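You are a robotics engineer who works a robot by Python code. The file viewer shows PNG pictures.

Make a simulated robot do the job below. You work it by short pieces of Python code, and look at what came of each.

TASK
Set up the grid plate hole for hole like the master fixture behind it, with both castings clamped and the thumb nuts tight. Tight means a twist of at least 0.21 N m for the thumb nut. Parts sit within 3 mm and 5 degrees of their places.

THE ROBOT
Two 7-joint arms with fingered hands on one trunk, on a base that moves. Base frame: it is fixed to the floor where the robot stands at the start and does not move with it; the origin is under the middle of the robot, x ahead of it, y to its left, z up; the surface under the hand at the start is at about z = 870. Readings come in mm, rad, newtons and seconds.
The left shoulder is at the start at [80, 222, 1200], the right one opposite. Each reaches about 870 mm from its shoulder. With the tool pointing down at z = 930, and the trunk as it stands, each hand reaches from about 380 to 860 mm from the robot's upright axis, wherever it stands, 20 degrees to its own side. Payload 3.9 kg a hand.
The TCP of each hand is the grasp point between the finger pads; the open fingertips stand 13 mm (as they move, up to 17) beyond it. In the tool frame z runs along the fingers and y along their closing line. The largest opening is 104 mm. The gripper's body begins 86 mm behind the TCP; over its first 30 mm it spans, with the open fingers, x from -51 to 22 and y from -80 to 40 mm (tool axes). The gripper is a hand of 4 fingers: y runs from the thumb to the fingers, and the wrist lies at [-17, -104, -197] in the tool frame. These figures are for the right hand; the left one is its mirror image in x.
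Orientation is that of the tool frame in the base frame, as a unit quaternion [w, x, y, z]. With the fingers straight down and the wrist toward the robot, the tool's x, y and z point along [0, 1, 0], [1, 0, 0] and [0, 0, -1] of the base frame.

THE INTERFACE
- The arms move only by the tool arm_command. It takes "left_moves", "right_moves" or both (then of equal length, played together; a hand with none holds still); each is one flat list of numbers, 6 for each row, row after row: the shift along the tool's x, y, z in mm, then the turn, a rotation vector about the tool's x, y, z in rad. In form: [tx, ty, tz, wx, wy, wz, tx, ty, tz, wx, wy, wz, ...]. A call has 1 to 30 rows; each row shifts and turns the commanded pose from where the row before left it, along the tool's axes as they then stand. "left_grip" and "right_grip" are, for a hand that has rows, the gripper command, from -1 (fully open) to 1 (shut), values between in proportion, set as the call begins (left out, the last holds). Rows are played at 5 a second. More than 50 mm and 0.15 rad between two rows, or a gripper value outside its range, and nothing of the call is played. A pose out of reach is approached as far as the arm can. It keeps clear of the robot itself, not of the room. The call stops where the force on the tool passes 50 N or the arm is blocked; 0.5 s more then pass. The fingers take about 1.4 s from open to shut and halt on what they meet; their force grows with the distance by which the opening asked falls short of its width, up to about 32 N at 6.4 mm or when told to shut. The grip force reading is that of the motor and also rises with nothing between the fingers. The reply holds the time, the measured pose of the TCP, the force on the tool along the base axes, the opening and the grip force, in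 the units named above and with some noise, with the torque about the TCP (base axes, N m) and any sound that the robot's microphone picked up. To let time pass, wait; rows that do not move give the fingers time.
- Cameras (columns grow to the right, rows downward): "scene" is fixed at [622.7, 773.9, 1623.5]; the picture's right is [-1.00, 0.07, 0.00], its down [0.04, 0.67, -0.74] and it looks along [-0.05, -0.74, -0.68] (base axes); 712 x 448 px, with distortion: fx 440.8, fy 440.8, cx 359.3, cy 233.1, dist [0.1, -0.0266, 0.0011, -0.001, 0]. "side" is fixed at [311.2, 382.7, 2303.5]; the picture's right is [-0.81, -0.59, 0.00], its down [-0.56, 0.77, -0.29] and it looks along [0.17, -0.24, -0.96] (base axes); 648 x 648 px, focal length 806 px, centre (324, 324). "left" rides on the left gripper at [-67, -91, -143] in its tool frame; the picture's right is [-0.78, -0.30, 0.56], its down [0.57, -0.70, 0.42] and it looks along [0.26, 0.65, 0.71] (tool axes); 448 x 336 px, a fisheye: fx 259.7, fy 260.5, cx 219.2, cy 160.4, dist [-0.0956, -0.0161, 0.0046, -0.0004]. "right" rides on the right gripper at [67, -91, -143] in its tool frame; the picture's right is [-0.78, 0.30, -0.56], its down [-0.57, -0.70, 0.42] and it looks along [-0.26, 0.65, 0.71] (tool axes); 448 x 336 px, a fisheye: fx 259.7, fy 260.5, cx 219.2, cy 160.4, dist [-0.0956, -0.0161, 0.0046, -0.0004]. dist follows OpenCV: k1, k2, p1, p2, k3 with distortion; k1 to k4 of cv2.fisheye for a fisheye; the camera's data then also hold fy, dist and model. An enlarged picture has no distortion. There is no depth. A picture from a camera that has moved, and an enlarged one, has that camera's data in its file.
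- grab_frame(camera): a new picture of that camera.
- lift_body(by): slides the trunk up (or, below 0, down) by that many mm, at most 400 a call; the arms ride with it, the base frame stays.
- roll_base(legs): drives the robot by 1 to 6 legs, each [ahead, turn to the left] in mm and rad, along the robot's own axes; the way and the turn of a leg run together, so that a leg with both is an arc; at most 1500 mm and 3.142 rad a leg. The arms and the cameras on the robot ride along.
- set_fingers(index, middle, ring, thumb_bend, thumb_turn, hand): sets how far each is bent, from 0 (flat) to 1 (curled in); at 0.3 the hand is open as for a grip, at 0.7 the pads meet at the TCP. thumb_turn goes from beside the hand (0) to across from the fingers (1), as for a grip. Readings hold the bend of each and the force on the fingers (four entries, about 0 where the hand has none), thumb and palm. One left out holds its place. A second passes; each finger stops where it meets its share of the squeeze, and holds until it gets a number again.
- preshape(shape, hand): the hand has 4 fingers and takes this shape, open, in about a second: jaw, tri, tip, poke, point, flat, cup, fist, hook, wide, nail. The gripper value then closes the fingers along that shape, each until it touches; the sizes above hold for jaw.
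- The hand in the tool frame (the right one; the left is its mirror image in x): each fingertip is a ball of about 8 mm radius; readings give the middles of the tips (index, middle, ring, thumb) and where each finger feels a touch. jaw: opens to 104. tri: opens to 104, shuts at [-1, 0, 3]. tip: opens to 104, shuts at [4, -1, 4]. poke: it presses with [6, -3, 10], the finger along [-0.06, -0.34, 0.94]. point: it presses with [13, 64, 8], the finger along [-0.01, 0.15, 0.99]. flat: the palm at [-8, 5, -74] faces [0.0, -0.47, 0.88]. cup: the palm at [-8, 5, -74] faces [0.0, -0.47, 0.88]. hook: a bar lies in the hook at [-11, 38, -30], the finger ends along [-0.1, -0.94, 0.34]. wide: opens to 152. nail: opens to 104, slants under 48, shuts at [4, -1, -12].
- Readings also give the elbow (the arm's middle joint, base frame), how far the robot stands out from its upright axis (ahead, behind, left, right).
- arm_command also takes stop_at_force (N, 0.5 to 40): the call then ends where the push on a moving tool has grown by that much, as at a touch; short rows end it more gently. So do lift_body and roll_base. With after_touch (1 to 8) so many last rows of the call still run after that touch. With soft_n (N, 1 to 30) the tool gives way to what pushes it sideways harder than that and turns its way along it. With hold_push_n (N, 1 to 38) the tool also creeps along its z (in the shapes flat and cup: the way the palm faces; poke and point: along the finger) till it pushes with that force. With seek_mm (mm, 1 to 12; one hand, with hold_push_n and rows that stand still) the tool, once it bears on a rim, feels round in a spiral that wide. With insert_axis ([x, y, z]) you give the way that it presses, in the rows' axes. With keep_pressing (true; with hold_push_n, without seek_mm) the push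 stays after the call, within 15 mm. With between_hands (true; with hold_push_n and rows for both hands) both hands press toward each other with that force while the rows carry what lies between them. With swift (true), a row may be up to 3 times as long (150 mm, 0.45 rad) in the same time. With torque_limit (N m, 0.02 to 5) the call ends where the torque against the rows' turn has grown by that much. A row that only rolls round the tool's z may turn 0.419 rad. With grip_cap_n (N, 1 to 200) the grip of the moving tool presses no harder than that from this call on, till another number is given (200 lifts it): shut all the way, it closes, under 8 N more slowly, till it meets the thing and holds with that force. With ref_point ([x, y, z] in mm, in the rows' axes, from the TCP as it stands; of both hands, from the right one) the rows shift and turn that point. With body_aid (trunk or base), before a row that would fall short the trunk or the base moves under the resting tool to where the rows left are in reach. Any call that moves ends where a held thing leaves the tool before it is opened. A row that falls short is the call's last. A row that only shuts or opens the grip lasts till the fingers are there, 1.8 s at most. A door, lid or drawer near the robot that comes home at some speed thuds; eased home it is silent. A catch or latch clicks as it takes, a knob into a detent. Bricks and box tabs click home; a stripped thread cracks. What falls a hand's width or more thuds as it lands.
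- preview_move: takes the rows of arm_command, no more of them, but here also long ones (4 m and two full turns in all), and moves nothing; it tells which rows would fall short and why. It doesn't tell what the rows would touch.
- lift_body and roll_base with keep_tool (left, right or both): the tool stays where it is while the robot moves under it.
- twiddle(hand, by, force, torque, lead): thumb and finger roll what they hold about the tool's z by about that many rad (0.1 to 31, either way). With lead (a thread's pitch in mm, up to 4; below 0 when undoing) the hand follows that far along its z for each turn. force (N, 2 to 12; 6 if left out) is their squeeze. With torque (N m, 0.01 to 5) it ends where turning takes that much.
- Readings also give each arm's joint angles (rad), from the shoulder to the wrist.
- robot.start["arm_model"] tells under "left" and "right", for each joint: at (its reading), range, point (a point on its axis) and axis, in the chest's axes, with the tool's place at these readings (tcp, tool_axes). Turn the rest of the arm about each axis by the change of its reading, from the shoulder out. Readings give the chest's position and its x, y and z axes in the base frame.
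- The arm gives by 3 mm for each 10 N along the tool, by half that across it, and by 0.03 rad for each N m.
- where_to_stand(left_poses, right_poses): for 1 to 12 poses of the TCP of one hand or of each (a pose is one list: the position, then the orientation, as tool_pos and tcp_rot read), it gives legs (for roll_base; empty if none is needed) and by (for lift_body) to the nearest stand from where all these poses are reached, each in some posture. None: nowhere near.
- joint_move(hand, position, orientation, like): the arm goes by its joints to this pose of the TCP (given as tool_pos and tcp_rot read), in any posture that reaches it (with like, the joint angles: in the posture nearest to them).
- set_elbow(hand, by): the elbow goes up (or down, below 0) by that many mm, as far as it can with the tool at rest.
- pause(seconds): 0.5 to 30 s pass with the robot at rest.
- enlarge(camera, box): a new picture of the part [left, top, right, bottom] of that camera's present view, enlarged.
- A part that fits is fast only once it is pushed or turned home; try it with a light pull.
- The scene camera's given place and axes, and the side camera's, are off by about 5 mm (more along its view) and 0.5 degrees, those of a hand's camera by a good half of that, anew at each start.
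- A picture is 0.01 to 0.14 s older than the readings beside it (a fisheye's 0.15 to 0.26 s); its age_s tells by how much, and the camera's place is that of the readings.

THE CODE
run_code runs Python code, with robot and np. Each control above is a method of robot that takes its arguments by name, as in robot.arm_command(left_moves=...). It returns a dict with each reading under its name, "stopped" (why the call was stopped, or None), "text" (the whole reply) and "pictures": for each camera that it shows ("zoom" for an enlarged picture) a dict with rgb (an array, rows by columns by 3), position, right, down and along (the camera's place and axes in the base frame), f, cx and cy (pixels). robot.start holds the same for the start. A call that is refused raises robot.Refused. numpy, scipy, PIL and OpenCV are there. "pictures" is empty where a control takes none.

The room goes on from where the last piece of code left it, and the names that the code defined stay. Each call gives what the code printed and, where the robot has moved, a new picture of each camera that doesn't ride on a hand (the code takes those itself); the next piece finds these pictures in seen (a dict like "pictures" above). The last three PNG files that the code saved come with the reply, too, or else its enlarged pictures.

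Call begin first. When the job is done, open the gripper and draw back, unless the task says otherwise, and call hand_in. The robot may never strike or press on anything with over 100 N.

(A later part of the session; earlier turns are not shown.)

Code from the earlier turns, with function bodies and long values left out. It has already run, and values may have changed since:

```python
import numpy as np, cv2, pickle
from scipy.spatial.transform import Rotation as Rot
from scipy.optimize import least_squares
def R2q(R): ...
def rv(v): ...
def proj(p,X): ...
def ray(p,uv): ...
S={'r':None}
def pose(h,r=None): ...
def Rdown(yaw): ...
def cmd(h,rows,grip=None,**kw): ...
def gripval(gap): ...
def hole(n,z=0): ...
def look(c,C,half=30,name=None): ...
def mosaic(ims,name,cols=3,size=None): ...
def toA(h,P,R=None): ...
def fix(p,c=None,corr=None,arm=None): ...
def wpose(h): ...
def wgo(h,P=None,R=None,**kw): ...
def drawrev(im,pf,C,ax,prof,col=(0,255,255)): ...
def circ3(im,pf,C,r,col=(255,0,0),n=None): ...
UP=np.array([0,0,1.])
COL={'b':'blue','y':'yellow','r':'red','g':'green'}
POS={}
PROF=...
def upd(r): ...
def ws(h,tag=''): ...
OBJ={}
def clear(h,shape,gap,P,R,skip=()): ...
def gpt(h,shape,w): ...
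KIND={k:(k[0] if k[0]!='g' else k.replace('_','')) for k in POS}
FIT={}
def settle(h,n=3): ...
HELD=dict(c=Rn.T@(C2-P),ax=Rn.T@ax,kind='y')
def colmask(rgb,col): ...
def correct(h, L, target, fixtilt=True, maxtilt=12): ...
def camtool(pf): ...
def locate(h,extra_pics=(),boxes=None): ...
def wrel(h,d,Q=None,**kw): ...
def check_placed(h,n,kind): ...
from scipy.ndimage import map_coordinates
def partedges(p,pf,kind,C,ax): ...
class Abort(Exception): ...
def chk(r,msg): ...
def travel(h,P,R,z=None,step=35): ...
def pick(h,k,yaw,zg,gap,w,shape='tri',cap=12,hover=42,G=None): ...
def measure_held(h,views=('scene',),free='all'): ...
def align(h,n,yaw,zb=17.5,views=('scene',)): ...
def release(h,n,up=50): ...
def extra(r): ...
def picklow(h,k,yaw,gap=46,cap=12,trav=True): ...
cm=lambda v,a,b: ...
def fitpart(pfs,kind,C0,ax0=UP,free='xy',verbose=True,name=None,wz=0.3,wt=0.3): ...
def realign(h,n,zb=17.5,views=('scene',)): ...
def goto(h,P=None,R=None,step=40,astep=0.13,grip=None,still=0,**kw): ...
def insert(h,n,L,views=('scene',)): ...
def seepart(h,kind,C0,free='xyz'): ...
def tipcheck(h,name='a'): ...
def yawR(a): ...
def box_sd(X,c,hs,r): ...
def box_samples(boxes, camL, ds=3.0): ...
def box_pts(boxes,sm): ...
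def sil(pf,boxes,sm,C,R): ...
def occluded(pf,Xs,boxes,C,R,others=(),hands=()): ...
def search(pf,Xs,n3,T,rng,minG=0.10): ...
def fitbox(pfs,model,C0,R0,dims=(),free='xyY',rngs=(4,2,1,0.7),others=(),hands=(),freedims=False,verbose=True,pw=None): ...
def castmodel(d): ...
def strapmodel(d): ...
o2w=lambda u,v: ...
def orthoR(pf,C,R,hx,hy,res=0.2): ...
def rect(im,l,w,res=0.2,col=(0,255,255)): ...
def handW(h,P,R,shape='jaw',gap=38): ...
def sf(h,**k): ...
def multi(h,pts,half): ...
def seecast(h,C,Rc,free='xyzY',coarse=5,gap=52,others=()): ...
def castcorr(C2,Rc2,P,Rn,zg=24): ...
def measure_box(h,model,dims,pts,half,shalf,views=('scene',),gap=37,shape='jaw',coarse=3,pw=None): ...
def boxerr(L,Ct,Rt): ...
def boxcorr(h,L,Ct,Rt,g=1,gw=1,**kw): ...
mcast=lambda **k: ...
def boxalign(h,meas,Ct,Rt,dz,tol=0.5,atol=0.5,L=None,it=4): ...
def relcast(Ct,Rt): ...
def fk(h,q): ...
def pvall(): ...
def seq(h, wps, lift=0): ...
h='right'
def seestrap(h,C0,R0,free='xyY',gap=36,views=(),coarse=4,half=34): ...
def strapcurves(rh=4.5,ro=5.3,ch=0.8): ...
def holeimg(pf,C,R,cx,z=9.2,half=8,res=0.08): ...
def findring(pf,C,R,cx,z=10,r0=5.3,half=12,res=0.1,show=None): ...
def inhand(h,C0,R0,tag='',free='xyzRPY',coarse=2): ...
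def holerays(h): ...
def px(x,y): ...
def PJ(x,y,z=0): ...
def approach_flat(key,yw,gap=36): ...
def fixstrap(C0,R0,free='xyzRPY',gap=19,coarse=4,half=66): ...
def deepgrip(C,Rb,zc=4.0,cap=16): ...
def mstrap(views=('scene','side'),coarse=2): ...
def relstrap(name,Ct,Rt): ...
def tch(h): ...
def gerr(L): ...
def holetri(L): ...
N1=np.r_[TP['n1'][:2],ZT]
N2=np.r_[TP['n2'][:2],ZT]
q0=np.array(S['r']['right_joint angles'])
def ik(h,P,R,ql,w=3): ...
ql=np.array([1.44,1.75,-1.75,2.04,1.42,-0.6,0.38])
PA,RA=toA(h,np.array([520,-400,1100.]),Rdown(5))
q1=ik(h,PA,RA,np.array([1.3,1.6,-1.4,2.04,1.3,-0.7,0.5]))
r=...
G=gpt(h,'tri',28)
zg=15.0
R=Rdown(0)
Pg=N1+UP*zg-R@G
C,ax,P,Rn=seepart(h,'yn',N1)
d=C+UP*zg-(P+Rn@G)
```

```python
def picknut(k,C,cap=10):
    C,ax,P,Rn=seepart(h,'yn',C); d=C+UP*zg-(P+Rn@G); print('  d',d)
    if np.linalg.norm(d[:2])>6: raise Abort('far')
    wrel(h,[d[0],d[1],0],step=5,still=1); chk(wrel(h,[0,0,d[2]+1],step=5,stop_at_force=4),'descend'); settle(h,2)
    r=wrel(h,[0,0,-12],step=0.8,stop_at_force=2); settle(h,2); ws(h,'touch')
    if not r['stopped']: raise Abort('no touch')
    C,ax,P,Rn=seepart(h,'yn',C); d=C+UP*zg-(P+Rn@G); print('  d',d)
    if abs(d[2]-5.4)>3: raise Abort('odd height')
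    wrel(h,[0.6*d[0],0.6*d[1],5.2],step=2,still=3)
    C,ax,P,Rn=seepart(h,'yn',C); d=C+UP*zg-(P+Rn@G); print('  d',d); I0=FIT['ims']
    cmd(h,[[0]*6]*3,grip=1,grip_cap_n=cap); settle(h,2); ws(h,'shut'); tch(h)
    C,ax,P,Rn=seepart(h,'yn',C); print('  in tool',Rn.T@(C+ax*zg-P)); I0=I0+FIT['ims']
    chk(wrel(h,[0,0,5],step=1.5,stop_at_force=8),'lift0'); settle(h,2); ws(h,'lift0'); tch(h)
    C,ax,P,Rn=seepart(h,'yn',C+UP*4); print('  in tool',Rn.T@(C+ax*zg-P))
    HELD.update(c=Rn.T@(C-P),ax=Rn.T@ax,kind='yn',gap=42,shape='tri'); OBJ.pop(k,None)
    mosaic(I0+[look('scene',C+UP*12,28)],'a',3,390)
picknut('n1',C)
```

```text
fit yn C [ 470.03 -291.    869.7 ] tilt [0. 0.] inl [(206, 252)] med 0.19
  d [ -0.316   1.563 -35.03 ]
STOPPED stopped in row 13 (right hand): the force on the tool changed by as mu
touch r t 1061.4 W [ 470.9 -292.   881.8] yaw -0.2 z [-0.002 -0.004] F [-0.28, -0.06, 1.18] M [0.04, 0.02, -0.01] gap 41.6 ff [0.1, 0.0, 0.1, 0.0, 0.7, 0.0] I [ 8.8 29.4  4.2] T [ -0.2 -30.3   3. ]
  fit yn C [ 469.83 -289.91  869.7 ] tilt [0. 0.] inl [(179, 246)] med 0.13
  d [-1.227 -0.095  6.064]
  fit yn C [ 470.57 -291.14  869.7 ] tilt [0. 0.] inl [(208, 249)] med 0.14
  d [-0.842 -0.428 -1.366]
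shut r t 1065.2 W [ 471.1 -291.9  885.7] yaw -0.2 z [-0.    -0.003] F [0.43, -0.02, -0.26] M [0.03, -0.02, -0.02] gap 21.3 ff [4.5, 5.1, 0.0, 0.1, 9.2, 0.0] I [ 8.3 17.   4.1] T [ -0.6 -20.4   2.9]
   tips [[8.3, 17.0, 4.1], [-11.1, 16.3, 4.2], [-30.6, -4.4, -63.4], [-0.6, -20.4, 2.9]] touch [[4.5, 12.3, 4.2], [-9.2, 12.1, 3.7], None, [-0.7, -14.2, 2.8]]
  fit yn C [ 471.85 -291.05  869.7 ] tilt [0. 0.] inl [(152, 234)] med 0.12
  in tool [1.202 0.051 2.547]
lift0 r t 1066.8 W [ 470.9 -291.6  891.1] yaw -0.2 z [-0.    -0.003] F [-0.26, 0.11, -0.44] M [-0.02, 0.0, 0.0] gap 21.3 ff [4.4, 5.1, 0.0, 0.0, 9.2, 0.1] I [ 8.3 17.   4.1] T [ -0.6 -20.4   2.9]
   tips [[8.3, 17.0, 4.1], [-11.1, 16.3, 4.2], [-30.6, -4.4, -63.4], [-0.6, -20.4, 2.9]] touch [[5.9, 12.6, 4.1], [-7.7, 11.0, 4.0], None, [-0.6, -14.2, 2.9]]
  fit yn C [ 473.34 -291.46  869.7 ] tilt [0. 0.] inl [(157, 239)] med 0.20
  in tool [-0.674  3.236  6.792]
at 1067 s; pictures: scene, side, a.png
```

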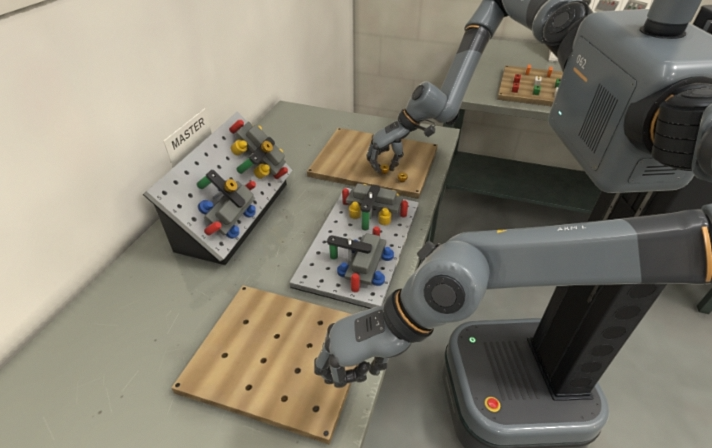

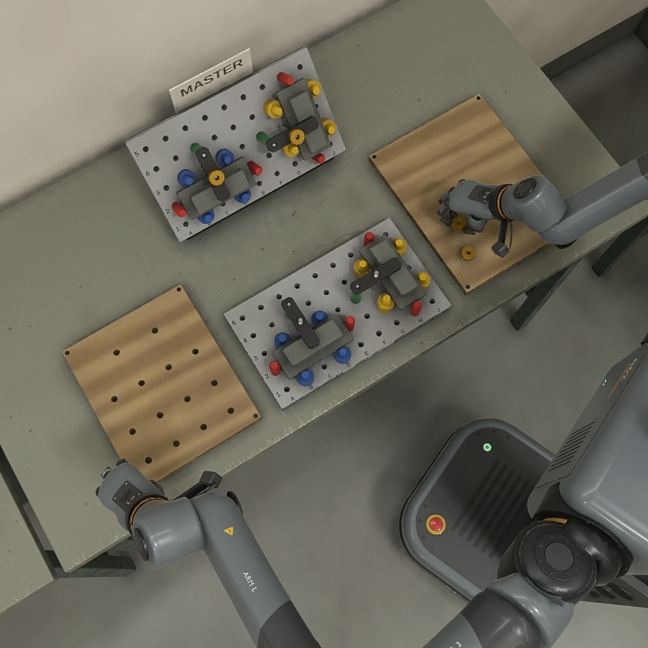

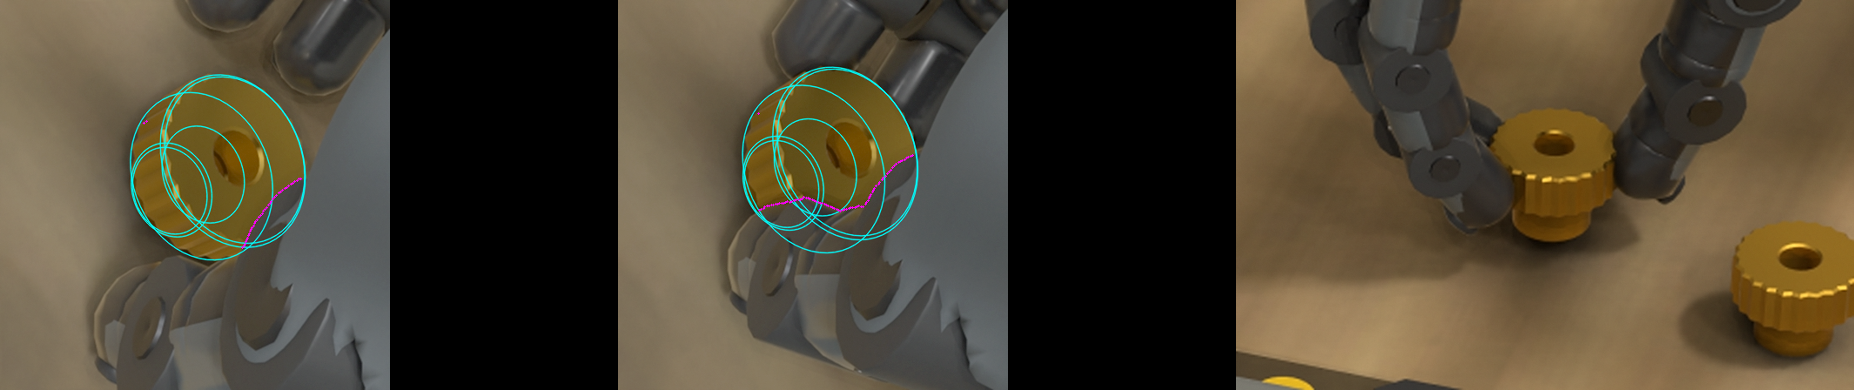

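```python
HELD.update(c=np.array([1.2,0.05,17.5]),ax=np.array([0,0,-1.]))
print(COL)
def carrynut(n,top,yw):
    R=Rdown(yw); Pt=hole(n,top)-R@HELD['c']
    chk(wrel(h,[0,0,20],step=5),'up0'); P,R0=wpose(h); chk(wgo(h,np.r_[P[:2],1005],R0,step=12),'up')
    chk(wgo(h,np.r_[Pt[:2],1005],R,step=20),'carry'); ws(h,'carried')
    chk(wgo(h,Pt+UP*11,R,step=5,still=3,stop_at_force=4),'hover'); ws(h,'hover'); tch(h)
def mnut(free='all'):
    P,Rn=wpose(h); p=look(h,P+Rn@(HELD['c']+HELD['ax']*14),30); L=locate(h,[p]); C0=L['P']+L['R']@HELD['c']; ax0=L['R']@HELD['ax']
    pfs=[L['app'](p),fix(look('scene',C0+ax0*8,30))]
    C,ax=fitpart(pfs,'yn',C0,ax0,free=free); L.update(C=C,ax=ax,c=L['R'].T@(C-L['P']),a=L['R'].T@ax,pfs=pfs); print('  in tool',L['c'],L['a']); HELD.update(c=L['c'],ax=L['a']); return L
carrynut('C3',70,5)
L=mnut(); print(L['C']-hole('C3',70))
mosaic(FIT['ims'],'a',2,500)
```

```text
{'b': 'blue', 'y': 'yellow', 'r': 'red', 'g': 'green'}
carried r t 1074.4 W [ 592.7   55.8 1004.3] yaw 5.2 z [0.001 0.002] F [0.5, -0.4, 0.0] M [0.02, 0.01, -0.02] gap 21.3 ff [4.6, 5.3, 0.0, 0.0, 9.1, 0.0] I [ 8.3 17.   4.1] T [ -0.6 -20.4   2.9]
hover r t 1076.7 W [590.4  49.3 970.7] yaw 5.2 z [0.003 0.003] F [0.01, -0.05, -0.54] M [0.0, -0.01, 0.01] gap 21.6 ff [4.4, 5.5, 0.1, 0.1, 9.1, 0.1] I [ 8.3 17.   4.1] T [  0.3 -20.    2.5]
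   tips [[8.3, 17.0, 4.1], [-11.9, 15.2, 4.0], [-29.5, -4.0, -63.6], [0.3, -20.0, 2.5]] touch [[4.5, 11.4, 3.2], [-8.4, 11.2, 4.1], None, [-0.4, -13.8, 3.1]]
  locate n 16 rms 0.085 dTCP [ 0.5 -1.8 -0.9] drot [ 0.19  0.14 -0.04]
  fit yn C [590.97  50.17 953.16] tilt [2.8 0.2] inl [(109, 224), (162, 237)] med 0.16
  in tool [ 0.94  -0.405 17.674] [ 0.006  0.052 -0.999]
[-0.355 -3.573 12.88 ]
at 1077 s; pictures: scene, side, a.png
```

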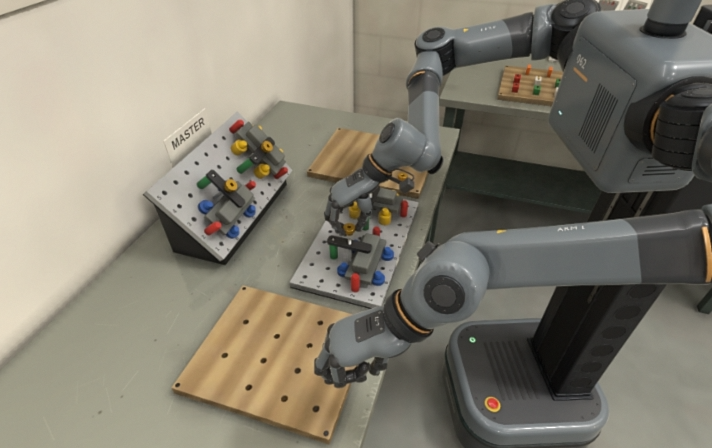

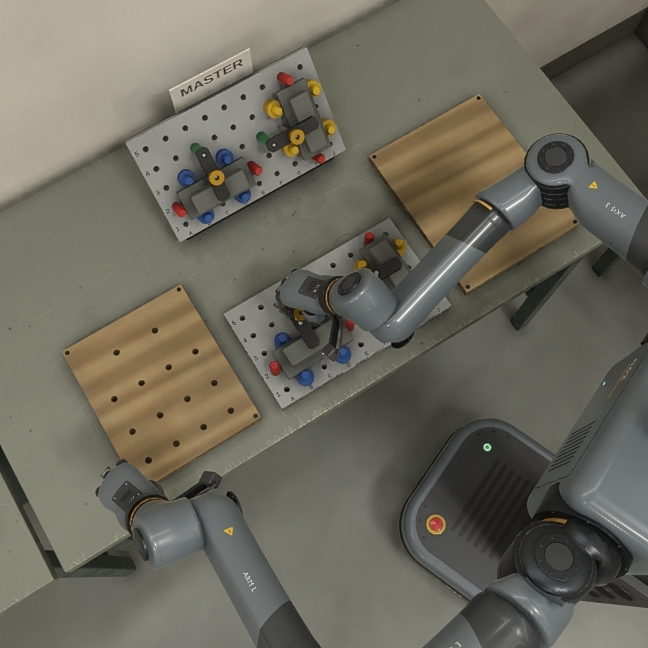

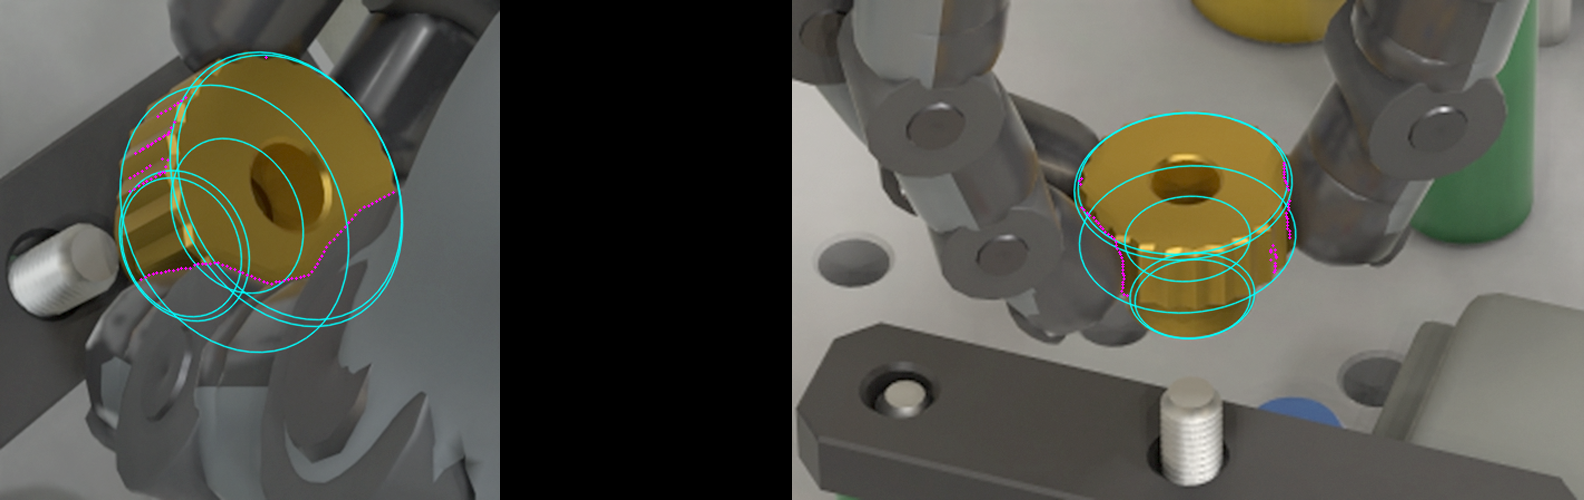

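```python
def nutcorr(L,Ct,g=1,gt=1):
    w=np.cross(L['ax'],UP)*gt; Q=rv(w); e=Ct-L['C']; e=np.r_[g*e[:2],e[2]]
    return wrel(h,e+Q@(L['P']-L['C'])-(L['P']-L['C']),Q,step=3,astep=0.015,still=3)
def nutalign(n,top,L,dz=3.5):
    for it in range(5):
        e=hole(n,top+dz)-L['C']; tl=np.degrees(np.hypot(*L['ax'][:2])); print('  e',e,'tilt %.1f'%tl); exy=np.linalg.norm(e[:2])
        if exy<0.45 and abs(e[2])<1.8 and tl<1.2: break
        if exy>8 or tl>10: raise Abort('big')
        nutcorr(L,hole(n,top+dz) if abs(e[2])>1.5 else np.r_[hole(n)[:2],L['C'][2]],g=1 if exy>1.8 else 0.6,gt=0.9 if tl>1 else 0)
        L=mnut()
    mosaic(FIT['ims'],'a',2,500); ws(h); return L
L=nutalign('C3',70,L)
```

```text
e [ 0.355  3.573 -9.38 ] tilt 2.8
  locate n 12 rms 0.080 dTCP [ 0.4 -1.4 -1.2] drot [0.15 0.09 0.11]
  fit yn C [590.53  54.29 943.54] tilt [1.7 0.6] inl [(114, 230), (169, 231)] med 0.15
  in tool [ 0.664 -0.613 17.736] [ 0.007  0.076 -0.997]
  e [ 0.8   -0.55   0.237] tilt 1.8
  locate n 13 rms 0.083 dTCP [ 1.2  0.4 -0.8] drot [0.12 0.04 0.13]
  fit yn C [591.87  52.45 941.96] tilt [1.4 1.5] inl [(109, 231), (175, 230)] med 0.16
  in tool [ 0.133 -0.675 17.849] [ 0.035  0.096 -0.995]
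  e [-0.545  1.289  1.823] tilt 2.1
  locate n 13 rms 0.071 dTCP [ 0.8 -0.7 -2.3] drot [0.17 0.12 0.08]
  fit yn C [591.05  53.63 944.68] tilt [-0. -0.] inl [(110, 225), (175, 229)] med 0.15
  in tool [ 0.228 -0.684 17.955] [ 0.027  0.095 -0.995]
  e [ 0.275  0.112 -0.904] tilt 0.1
 r t 1080.6 W [590.1  52.7 962.9] yaw 4.6 z [0.095 0.032] F [0.03, 0.02, -0.9] M [0.01, 0.01, 0.02] gap 21.6 ff [4.4, 5.4, 0.1, 0.0, 9.1, 0.0] I [ 8.3 17.   3.1] T [  0.3 -20.    2.5]
at 1081 s; pictures: scene, side, a.png
```

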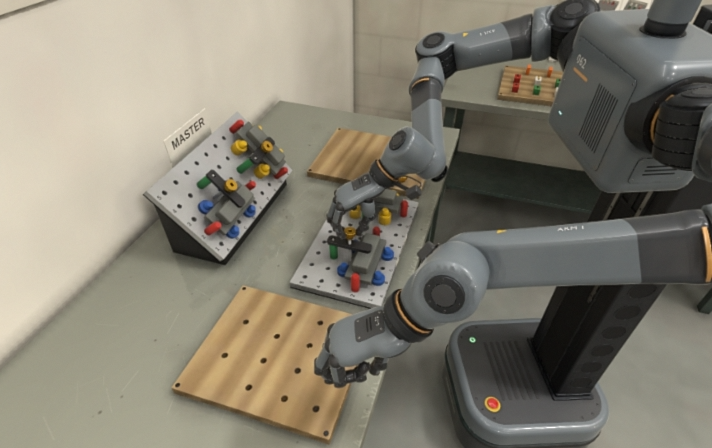

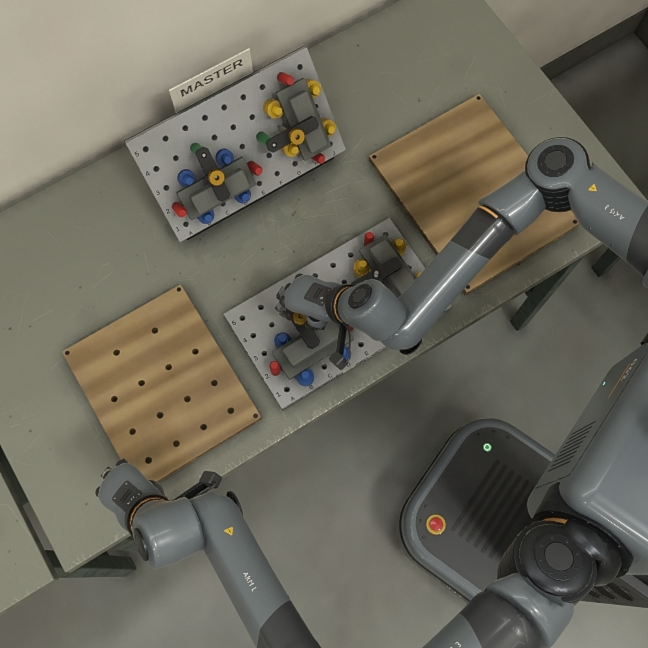

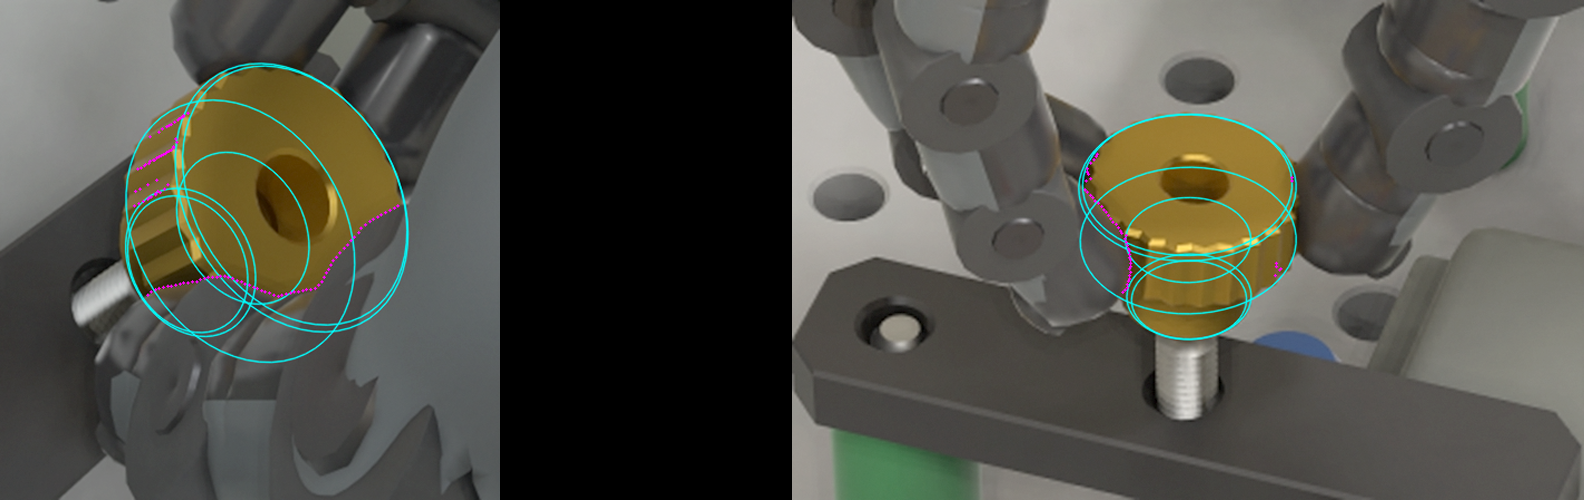

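```python
src='''
def frame(ax):
    a=np.cross([0,1.,0],ax); a/=np.linalg.norm(a); return np.c_[a,np.cross(ax,a),ax]
def topedges(pf,T,ax):
    F=frame(ax); g=cv2.GaussianBlur(np.sqrt(pf['rgb'].astype(np.float32)),(0,0),0.7); th=np.linspace(0,2*np.pi,144,endpoint=False); rs=np.arange(1.5,17,0.05)
    D=np.cos(th)[:,None]*F[:,0]+np.sin(th)[:,None]*F[:,1]; X=T+D[:,None]*rs[None,:,None]
    uv=proj(pf,X.reshape(-1,3)).reshape(len(th),len(rs),2)-0.5
    V=np.stack([map_coordinates(g[...,c],[uv[...,1],uv[...,0]],order=1,mode='nearest') for c in range(3)],-1)
    k0=np.searchsorted(rs,9); ref=np.median(V[:,k0],0); good=np.abs(V[:,k0]-ref).max(1)<1.2
    from scipy.ndimage import gaussian_filter1d
    Gd=np.linalg.norm(gaussian_filter1d(V,2.0,axis=1,order=1),axis=-1)/0.05; out=[[],[]]
    for i in np.nonzero(good)[0]:
        for j,(rng,lo,hi) in enumerate(((range(k0,1,-1),3,6.8),(range(k0,len(rs)-1),11.3,16))):
            st=None
            for k in rng:
                if Gd[i,k]>1.3:
                    s=1 if j else -1
                    while 1<k<len(rs)-2 and Gd[i,k+s]>Gd[i,k]: k+=s
                    st=k; break
            if st and lo<rs[st]<hi: out[j].append(uv[i,st]+0.5)
    return [np.array(o) for o in out]
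def fittop(pfs,T0,ax0,rad=(4.7,13.4),freer=False,it=2,verbose=True):
    T,ax=T0,ax0
    for n in range(it):
        E=[(pf,j,ray(pf,e),e) for pf in pfs for j,e in enumerate(topedges(pf,T,ax)) if len(e)>5]
        def get(x): return T+x[:3],rv([x[3]/14,x[4]/14,0])@ax,np.array(rad)+(x[5:7] if freer else 0)
        def f(x):
            t,a,r=get(x); out=[]
            for pf,j,d,e in E:
                o=pf['position']; X=o+d*(((t-o)@a)/(d@a))[:,None]; out.append(np.linalg.norm(X-t,axis=1)-r[j])
            return np.r_[np.concatenate(out),0.02*x]
        x=np.zeros(7 if freer else 5)
        for fs in (0.6,0.25): s=least_squares(f,x,loss='cauchy',f_scale=fs); x=s.x
        T,ax,r=get(x)
    if verbose: print('  top',T.round(2),'tilt',np.degrees(ax[:2]).round(1),'r',r,'n',[len(e[3]) for e in E],'med %.2f'%np.median(np.abs(s.fun)))
    ims=[]
    for pf in pfs:
        im=(255*(pf['rgb']/255.)**0.7).astype(np.uint8); drawrev(im,pf,T-ax*20,ax,[(8,0.3),(13.8,10.5)]); [circ3(im,pf,T,q,(0,255,255),ax) for q in r]
        for e in E:
            if e[0] is pf:
                for u in e[3]: cv2.circle(im,(int(u[0]),int(u[1])),1,(255,0,255),-1)
        ims.append(im)
    FIT['ims']=ims; return T,ax
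'''
exec(src); open('lib21.py','w').write(src)
ps=[fix(look('scene',N2+UP*14,24)),fix(look('side',N2+UP*14,24))]
fittop(ps,N2+UP*20,UP,freer=True); I0=FIT['ims']
T,ax=fittop(L['pfs'],L['C']+L['ax']*20,L['ax'],freer=True); print(T-ax*20-hole('C3',70))
mosaic(I0+FIT['ims'],'a',2,450)
```

```text
top [ 420.85 -253.51  891.54] tilt [43.5  6.7] r [ 8.074 13.4  ] n [59] med 0.06
  top [589.89  53.72 965.6 ] tilt [-4.3 -2.2] r [ 4.775 13.006] n [105, 89, 144, 141] med 0.17
[0.052 0.735 5.388]
at 1081 s; pictures: a.png
```

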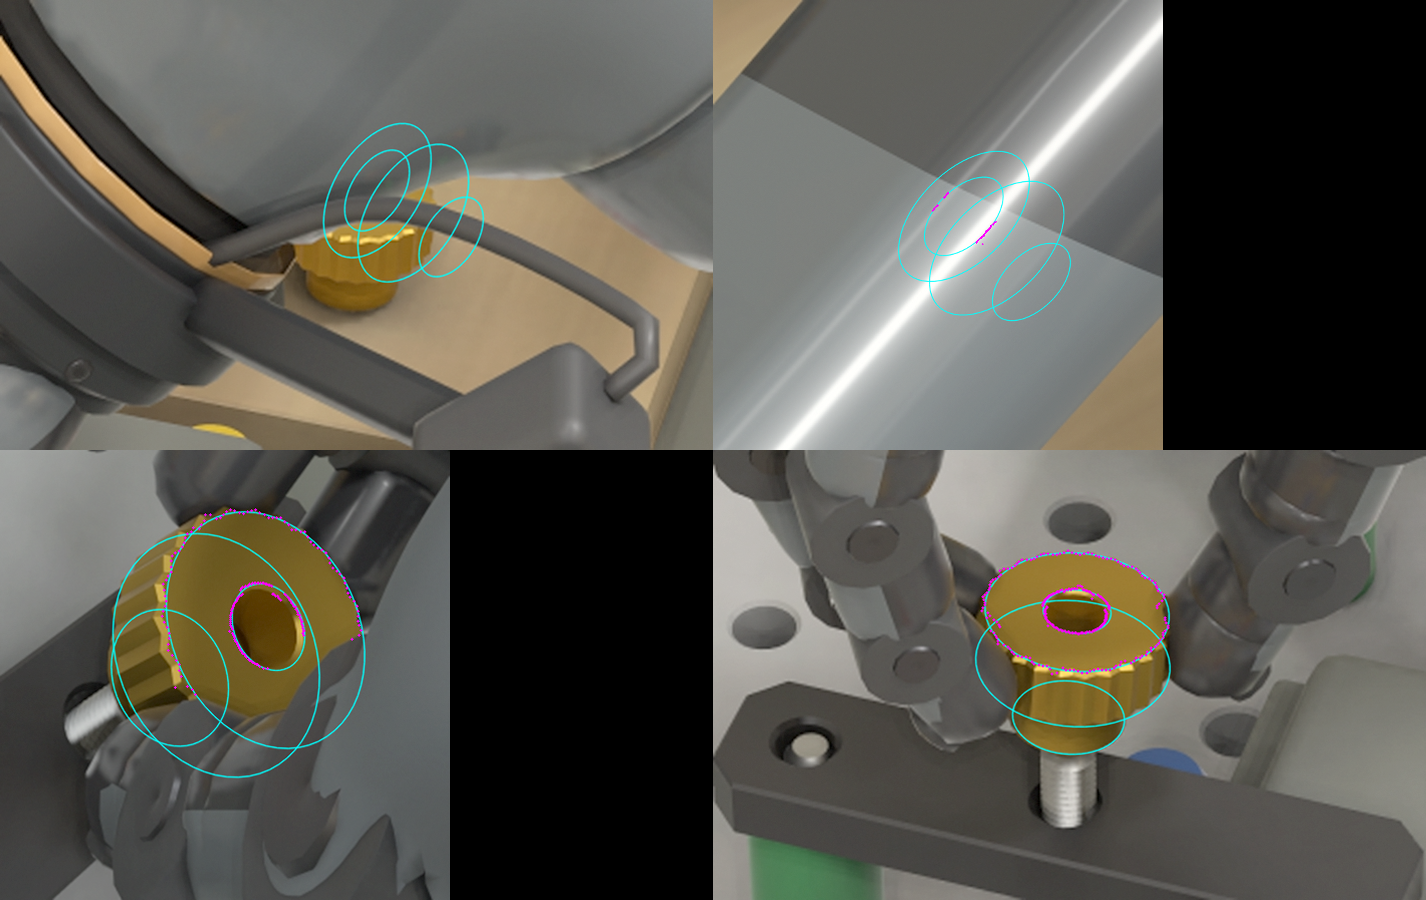

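```python
def mnut(views=('scene',)):
    P,Rn=wpose(h); p=look(h,P+Rn@(HELD['c']+HELD['ax']*14),30); L=locate(h,[p]); C0=L['P']+L['R']@HELD['c']; ax0=L['R']@HELD['ax']
    pfs=[L['app'](p)]+[fix(look(c,C0+ax0*8,30)) for c in views]
    T,ax=fittop(pfs,C0+ax0*20,ax0,rad=(4.78,13.0)); C=T-ax*20
    L.update(C=C,ax=ax,c=L['R'].T@(C-L['P']),a=L['R'].T@ax,pfs=pfs); print('  in tool',L['c'],L['a']); HELD.update(c=L['c'],ax=L['a']); return L
L=mnut(); L=nutalign('C3',70,L)
```

```text
locate n 13 rms 0.073 dTCP [ 0.8 -0.7 -2.4] drot [0.17 0.11 0.08]
  top [589.89  53.74 965.6 ] tilt [-4.3 -2.1] r [ 4.78 13.  ] n [107, 89, 144, 139] med 0.18
  in tool [ 1.062 -0.189 17.02 ] [-0.003  0.017 -1.   ]
  e [-0.068 -0.736 -1.893] tilt 4.8
  locate n 12 rms 0.076 dTCP [-0.3 -0.4 -1.5] drot [0.14 0.08 0.11]
  top [592.25  53.6  963.98] tilt [-0.5 -0.8] r [ 4.78 13.  ] n [108, 90, 144, 141] med 0.17
  in tool [ 0.852 -0.469 16.935] [-0.007  0.015 -1.   ]
  e [-1.099 -0.151 -0.204] tilt 1.0
  locate n 14 rms 0.097 dTCP [ 1.  -0.8 -0.1] drot [0.19 0.17 0.02]
  top [591.35  52.82 964.16] tilt [-0.7 -0.9] r [ 4.78 13.  ] n [106, 90, 144, 140] med 0.12
  in tool [ 0.807 -0.213 17.334] [-0.007  0.011 -1.   ]
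  e [-0.261  0.611 -0.381] tilt 1.1
  locate n 14 rms 0.095 dTCP [ 0.3 -0.5 -0.3] drot [0.21 0.18 0.04]
  top [591.5   54.21 963.43] tilt [-0.   0.1] r [ 4.78 13.  ] n [107, 89, 144, 140] med 0.13
  in tool [ 1.085 -0.479 17.03 ] [-0.005  0.014 -1.   ]
  e [-0.183 -0.421  0.353] tilt 0.1
  locate n 14 rms 0.100 dTCP [ 0.4 -0.4 -0.2] drot [0.24 0.19 0.05]
  top [591.51  54.5  963.52] tilt [-0.1  0.1] r [ 4.78 13.  ] n [105, 89, 144, 140] med 0.12
  in tool [ 1.109 -0.468 17.024] [-0.005  0.013 -1.   ]
  e [-0.199 -0.734  0.256] tilt 0.1
  locate n 14 rms 0.098 dTCP [-0.8 -1.4 -1.2] drot [ 0.2   0.18 -0.06]
  top [590.66  53.68 964.03] tilt [-0.2 -0. ] r [ 4.78 13.  ] n [106, 89, 144, 139] med 0.15
  in tool [ 1.118 -0.436 17.007] [-0.007  0.011 -1.   ]
 r t 1086.6 W [589.1  53.5 960.9] yaw 4.7 z [ 0.017 -0.01 ] F [-0.06, -0.13, -0.86] M [0.0, 0.01, -0.01] gap 21.6 ff [4.5, 4.9, 0.0, 0.1, 8.4, 0.0] I [ 7.4 16.1  3.2] T [  0.3 -20.    2.5]
at 1087 s; pictures: scene, side, a.png
```

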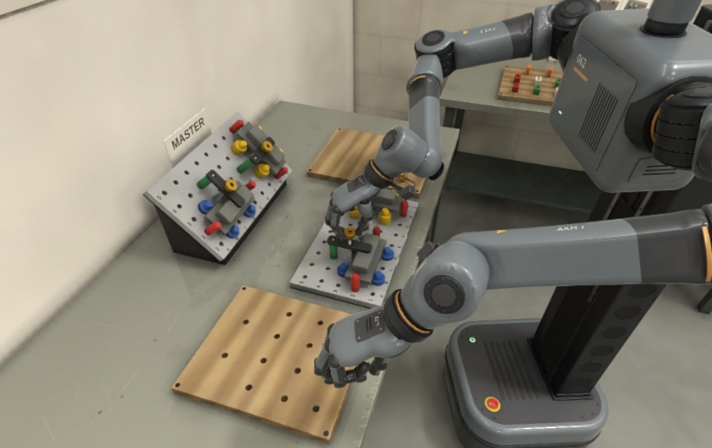

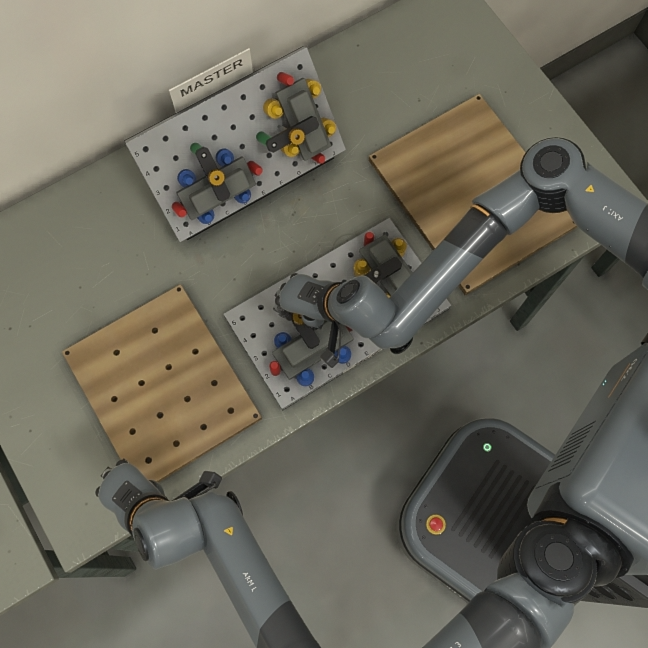

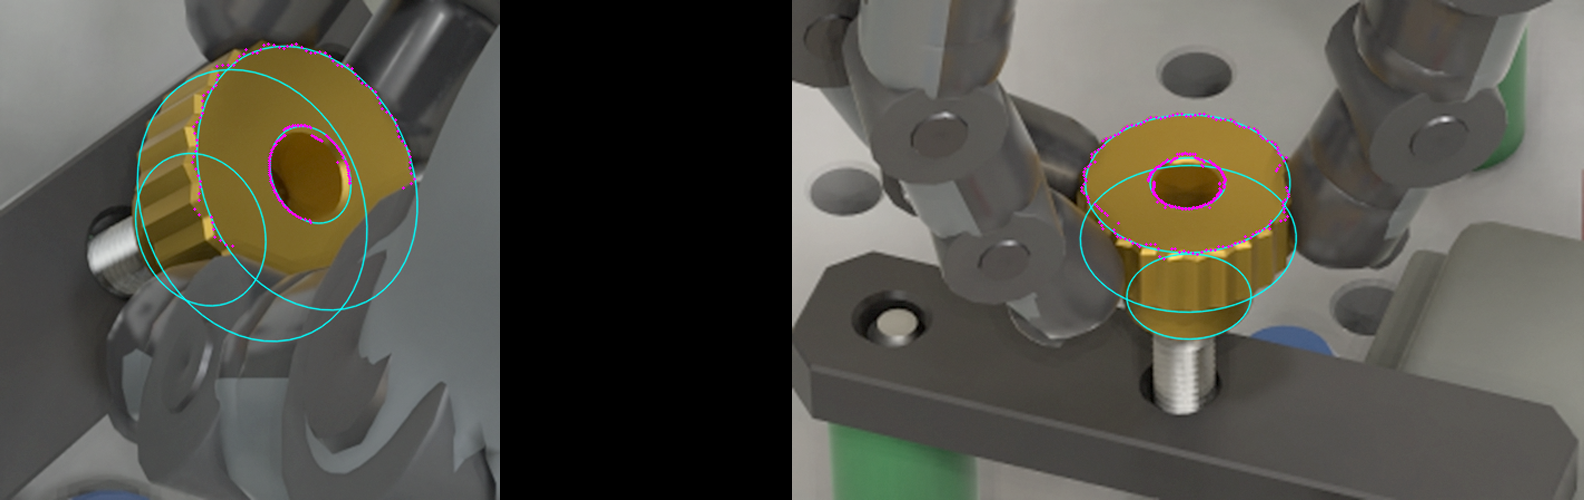

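```python
r=wrel(h,[0.3,0,-15],step=0.8,stop_at_force=3); settle(h,3); ws(h,'in'); tch(h)
L=mnut(); print(L['C']-hole('C3',70)); mosaic(FIT['ims'],'a',2,500)
```

```text
STOPPED stopped in row 14 (right hand): the force on the tool changed by as mu
in r t 1090.7 W [589.5  53.7 951.9] yaw 4.7 z [ 0.017 -0.01 ] F [1.54, 1.23, 0.41] M [0.02, 0.04, 0.02] gap 19.8 ff [5.8, 6.2, 0.0, 0.1, 9.0, 0.0] I [ 7.7 17.1  2.8] T [ -0.7 -19.9   3.4]
   tips [[7.7, 17.1, 2.8], [-11.9, 15.2, 4.0], [-29.5, -4.0, -63.6], [-0.7, -19.9, 3.4]] touch [[5.0, 11.2, 2.9], [-8.8, 12.2, 4.0], None, [-1.4, -14.2, 2.4]]
  locate n 14 rms 0.098 dTCP [ 1.3 -0.4 -1.7] drot [0.15 0.1  0.05]
  top [591.4   53.75 953.99] tilt [-0. -0.] r [ 4.78 13.  ] n [93, 86, 144, 141] med 0.12
  in tool [ 1.114 -0.098 17.143] [-0.006  0.013 -1.   ]
[ 0.079  0.012 -6.288]
at 1091 s; pictures: scene, side, a.png
```

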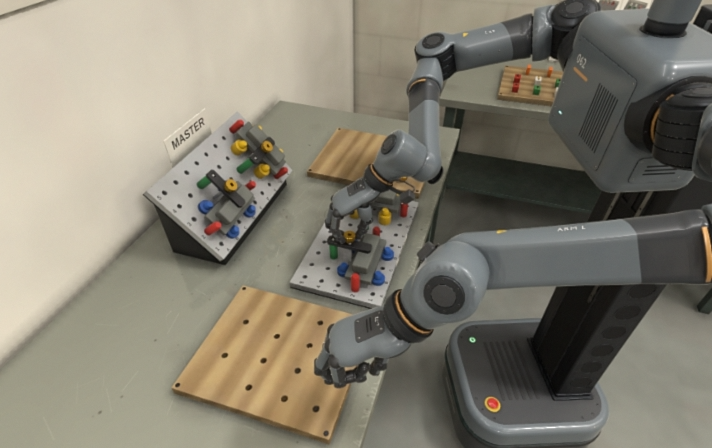

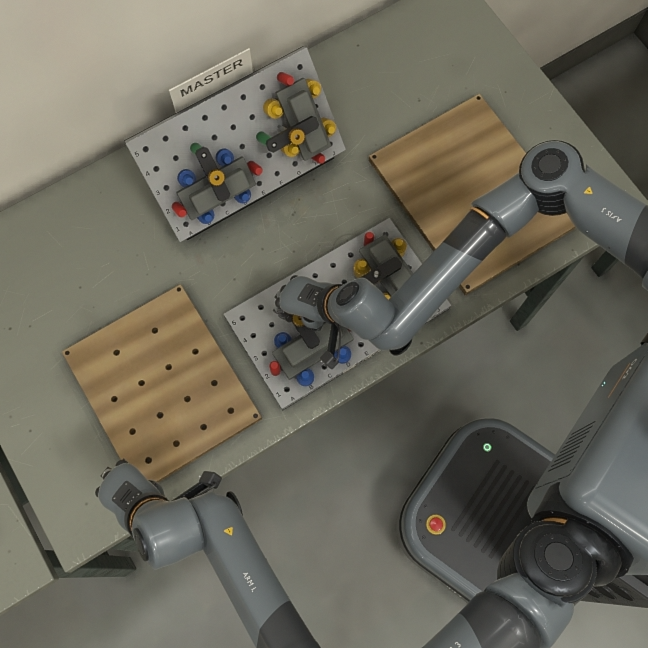

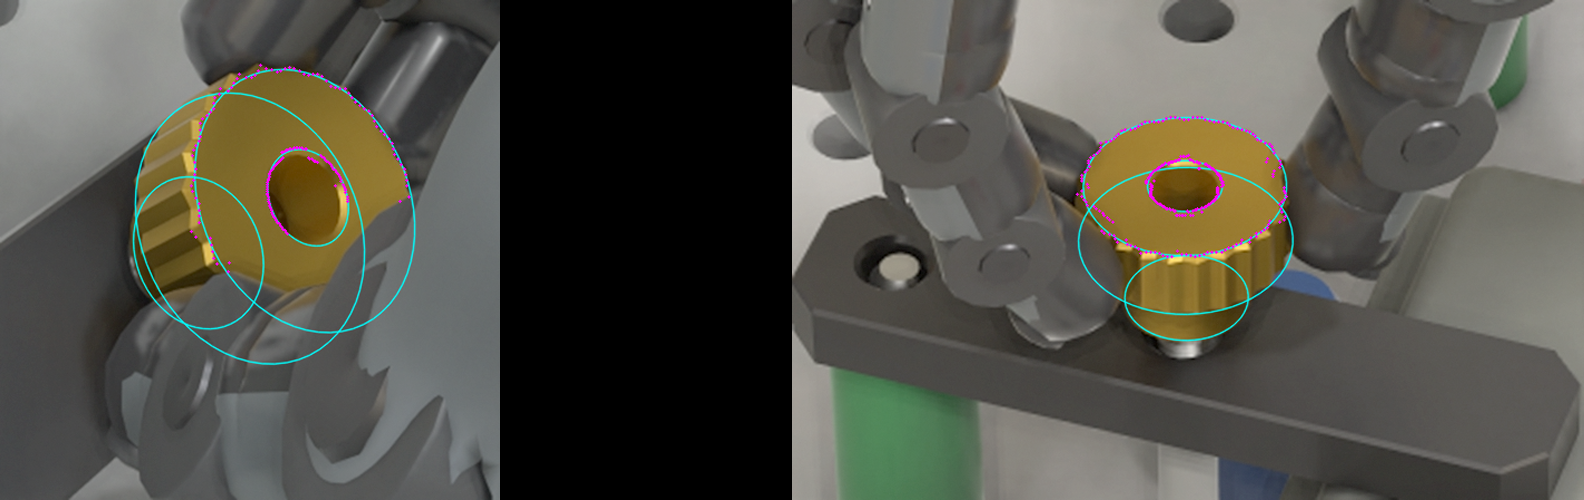

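```python
def wturn(ang,n,tq,push=3,**kw):
    a=-HELD['ax']; w=list(a*ang/n); c=HELD['c']+HELD['ax']*15
    k=dict(torque_limit=tq,ref_point=[float(x) for x in c]); k.update(kw)
    if push: k['hold_push_n']=push
    r=cmd(h,[[0,0,0]+w]*n,**k); return r
r=wturn(1.2,10,0.1); print(r['stopped']); settle(h,2); ws(h,'turned'); tch(h)
L=mnut(views=('scene',)); print(L['C']-hole('C3',70)); mosaic(FIT['ims'],'a',2,500)
```

```text
None
turned r t 1093.6 W [591.   52.5 950.8] yaw -63.9 z [-0.001 -0.019] F [5.02, -1.12, 3.3] M [0.0, -0.04, 0.04] gap 20.5 ff [7.1, 6.2, 0.0, 0.0, 8.8, 0.1] I [ 7.9 18.1  3.7] T [  1.  -18.8   3.1]
   tips [[7.9, 18.1, 3.7], [-11.2, 17.3, 3.9], [-29.5, -4.0, -63.6], [1.0, -18.8, 3.1]] touch [[5.9, 13.4, 3.4], [-8.9, 12.0, 2.9], None, [0.2, -13.1, 2.8]]
  locate n 12 rms 0.044 dTCP [-1.8  0.5 -1.3] drot [-0.09 -0.7   0.02]
  top [590.74  51.31 950.59] tilt [-0.5  1.8] r [ 4.78 13.  ] n [105, 89, 20, 16] med 0.12
  in tool [ 0.551  2.878 19.585] [ 0.006 -0.008 -1.   ]
[-0.418 -3.066 -9.678]
at 1094 s; pictures: scene, side, a.png
```

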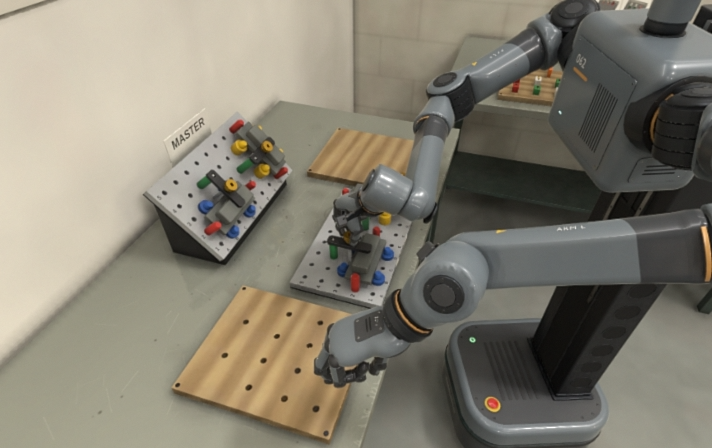

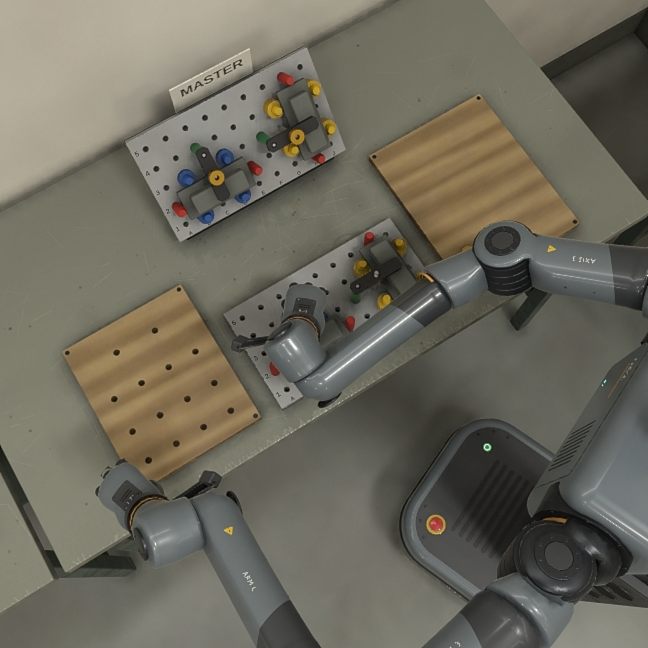

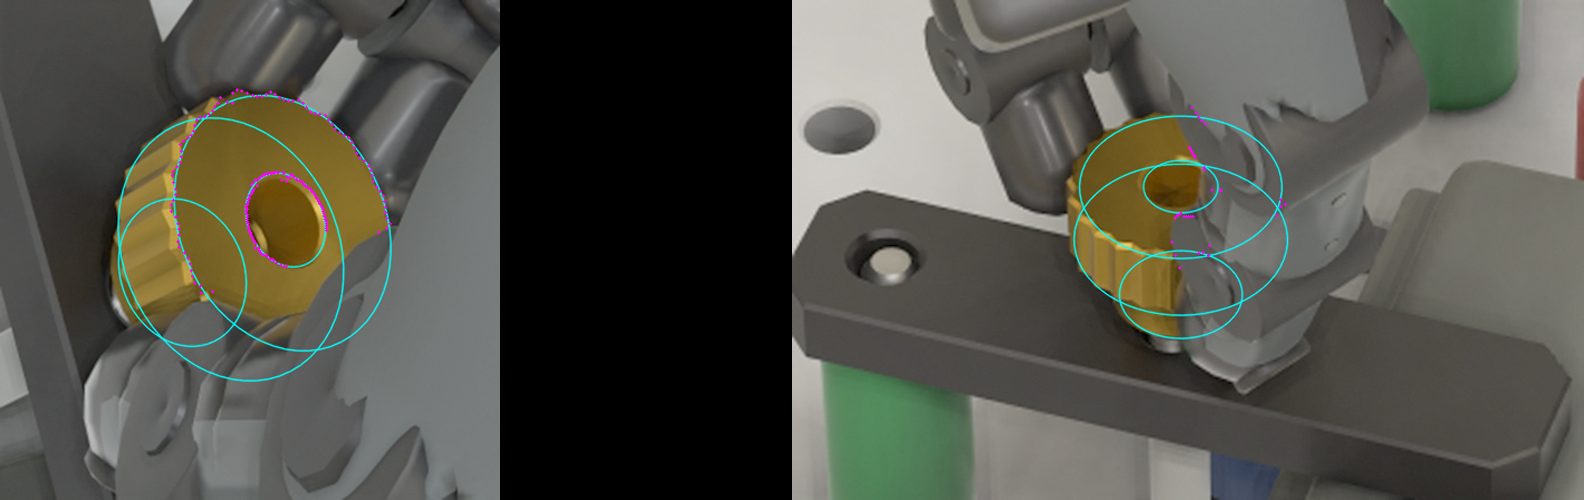

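```python
cmd(h,[[0]*6]*2,grip=gripval(42)); settle(h,1); ws(h,'open')
chk(wrel(h,[0,0,40],step=5,stop_at_force=4),'retreat')
GT=gpt(h,'tip',28); print(GT); R=Rdown(5)
chk(wgo(h,hole('C3',79+36)-R@GT,R,step=10,astep=0.13),'back')
r=upd(robot.preshape(shape='tip',hand=h)); cmd(h,[[0]*6]*2,grip=gripval(40)); settle(h,2); ws(h); tch(h)
def seenut(n,z0,views=('scene',)):
    p=look(h,hole(n,z0+14),30); L=locate(h,[p]); pfs=[L['app'](p)]+[fix(look(c,hole(n,z0+8),30)) for c in views]
    T,ax=fittop(pfs,hole(n,z0+20),UP,rad=(4.78,13.0)); C=T-ax*20; L.update(C=C,ax=ax,pfs=pfs)
    print('  nut rel',(C-hole(n)).round(2),'head mid in tool',(L['R'].T@(C+ax*15.2-L['P'])).round(2)); return L
L=seenut('C3',63.5); mosaic(FIT['ims'],'a',2,500)
```

```text
open r t 1096.3 W [590.7  52.5 951.4] yaw -63.8 z [-0.001 -0.019] F [-0.12, -0.29, -0.31] M [0.03, -0.02, -0.01] gap 41.4 ff [0.1, 0.0, 0.0, 0.0, 0.0, 0.0] I [ 8.4 28.6  4.6] T [  0.4 -29.3   3.7]
[6.1 0.5 2.8]
 r t 1104.6 W [593.4  45.2 990.9] yaw 5.0 z [0.004 0.002] F [0.16, 0.4, 0.06] M [0.01, -0.02, -0.04] gap 40.9 ff [0.0, 0.1, 0.0, 0.1, 0.0, 0.0] I [ 9.  26.7  4.2] T [ -0.5 -29.    3.7]
   tips [[9.0, 26.7, 4.2], [-10.6, -2.7, -45.7], [-30.5, -7.0, -53.4], [-0.5, -29.0, 3.7]] touch None
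  locate n 17 rms 0.093 dTCP [ 0.4 -0.6 -0.8] drot [ 0.13  0.13 -0.07]
  top [591.38  53.95 953.9 ] tilt [-0.3  0.2] r [ 4.78 13.  ] n [144, 144, 144, 144] med 0.17
  nut rel [ 0.14  0.14 63.62] head mid in tool [ 8.52 -1.4  39.95]
at 1105 s; pictures: scene, side, a.png
```

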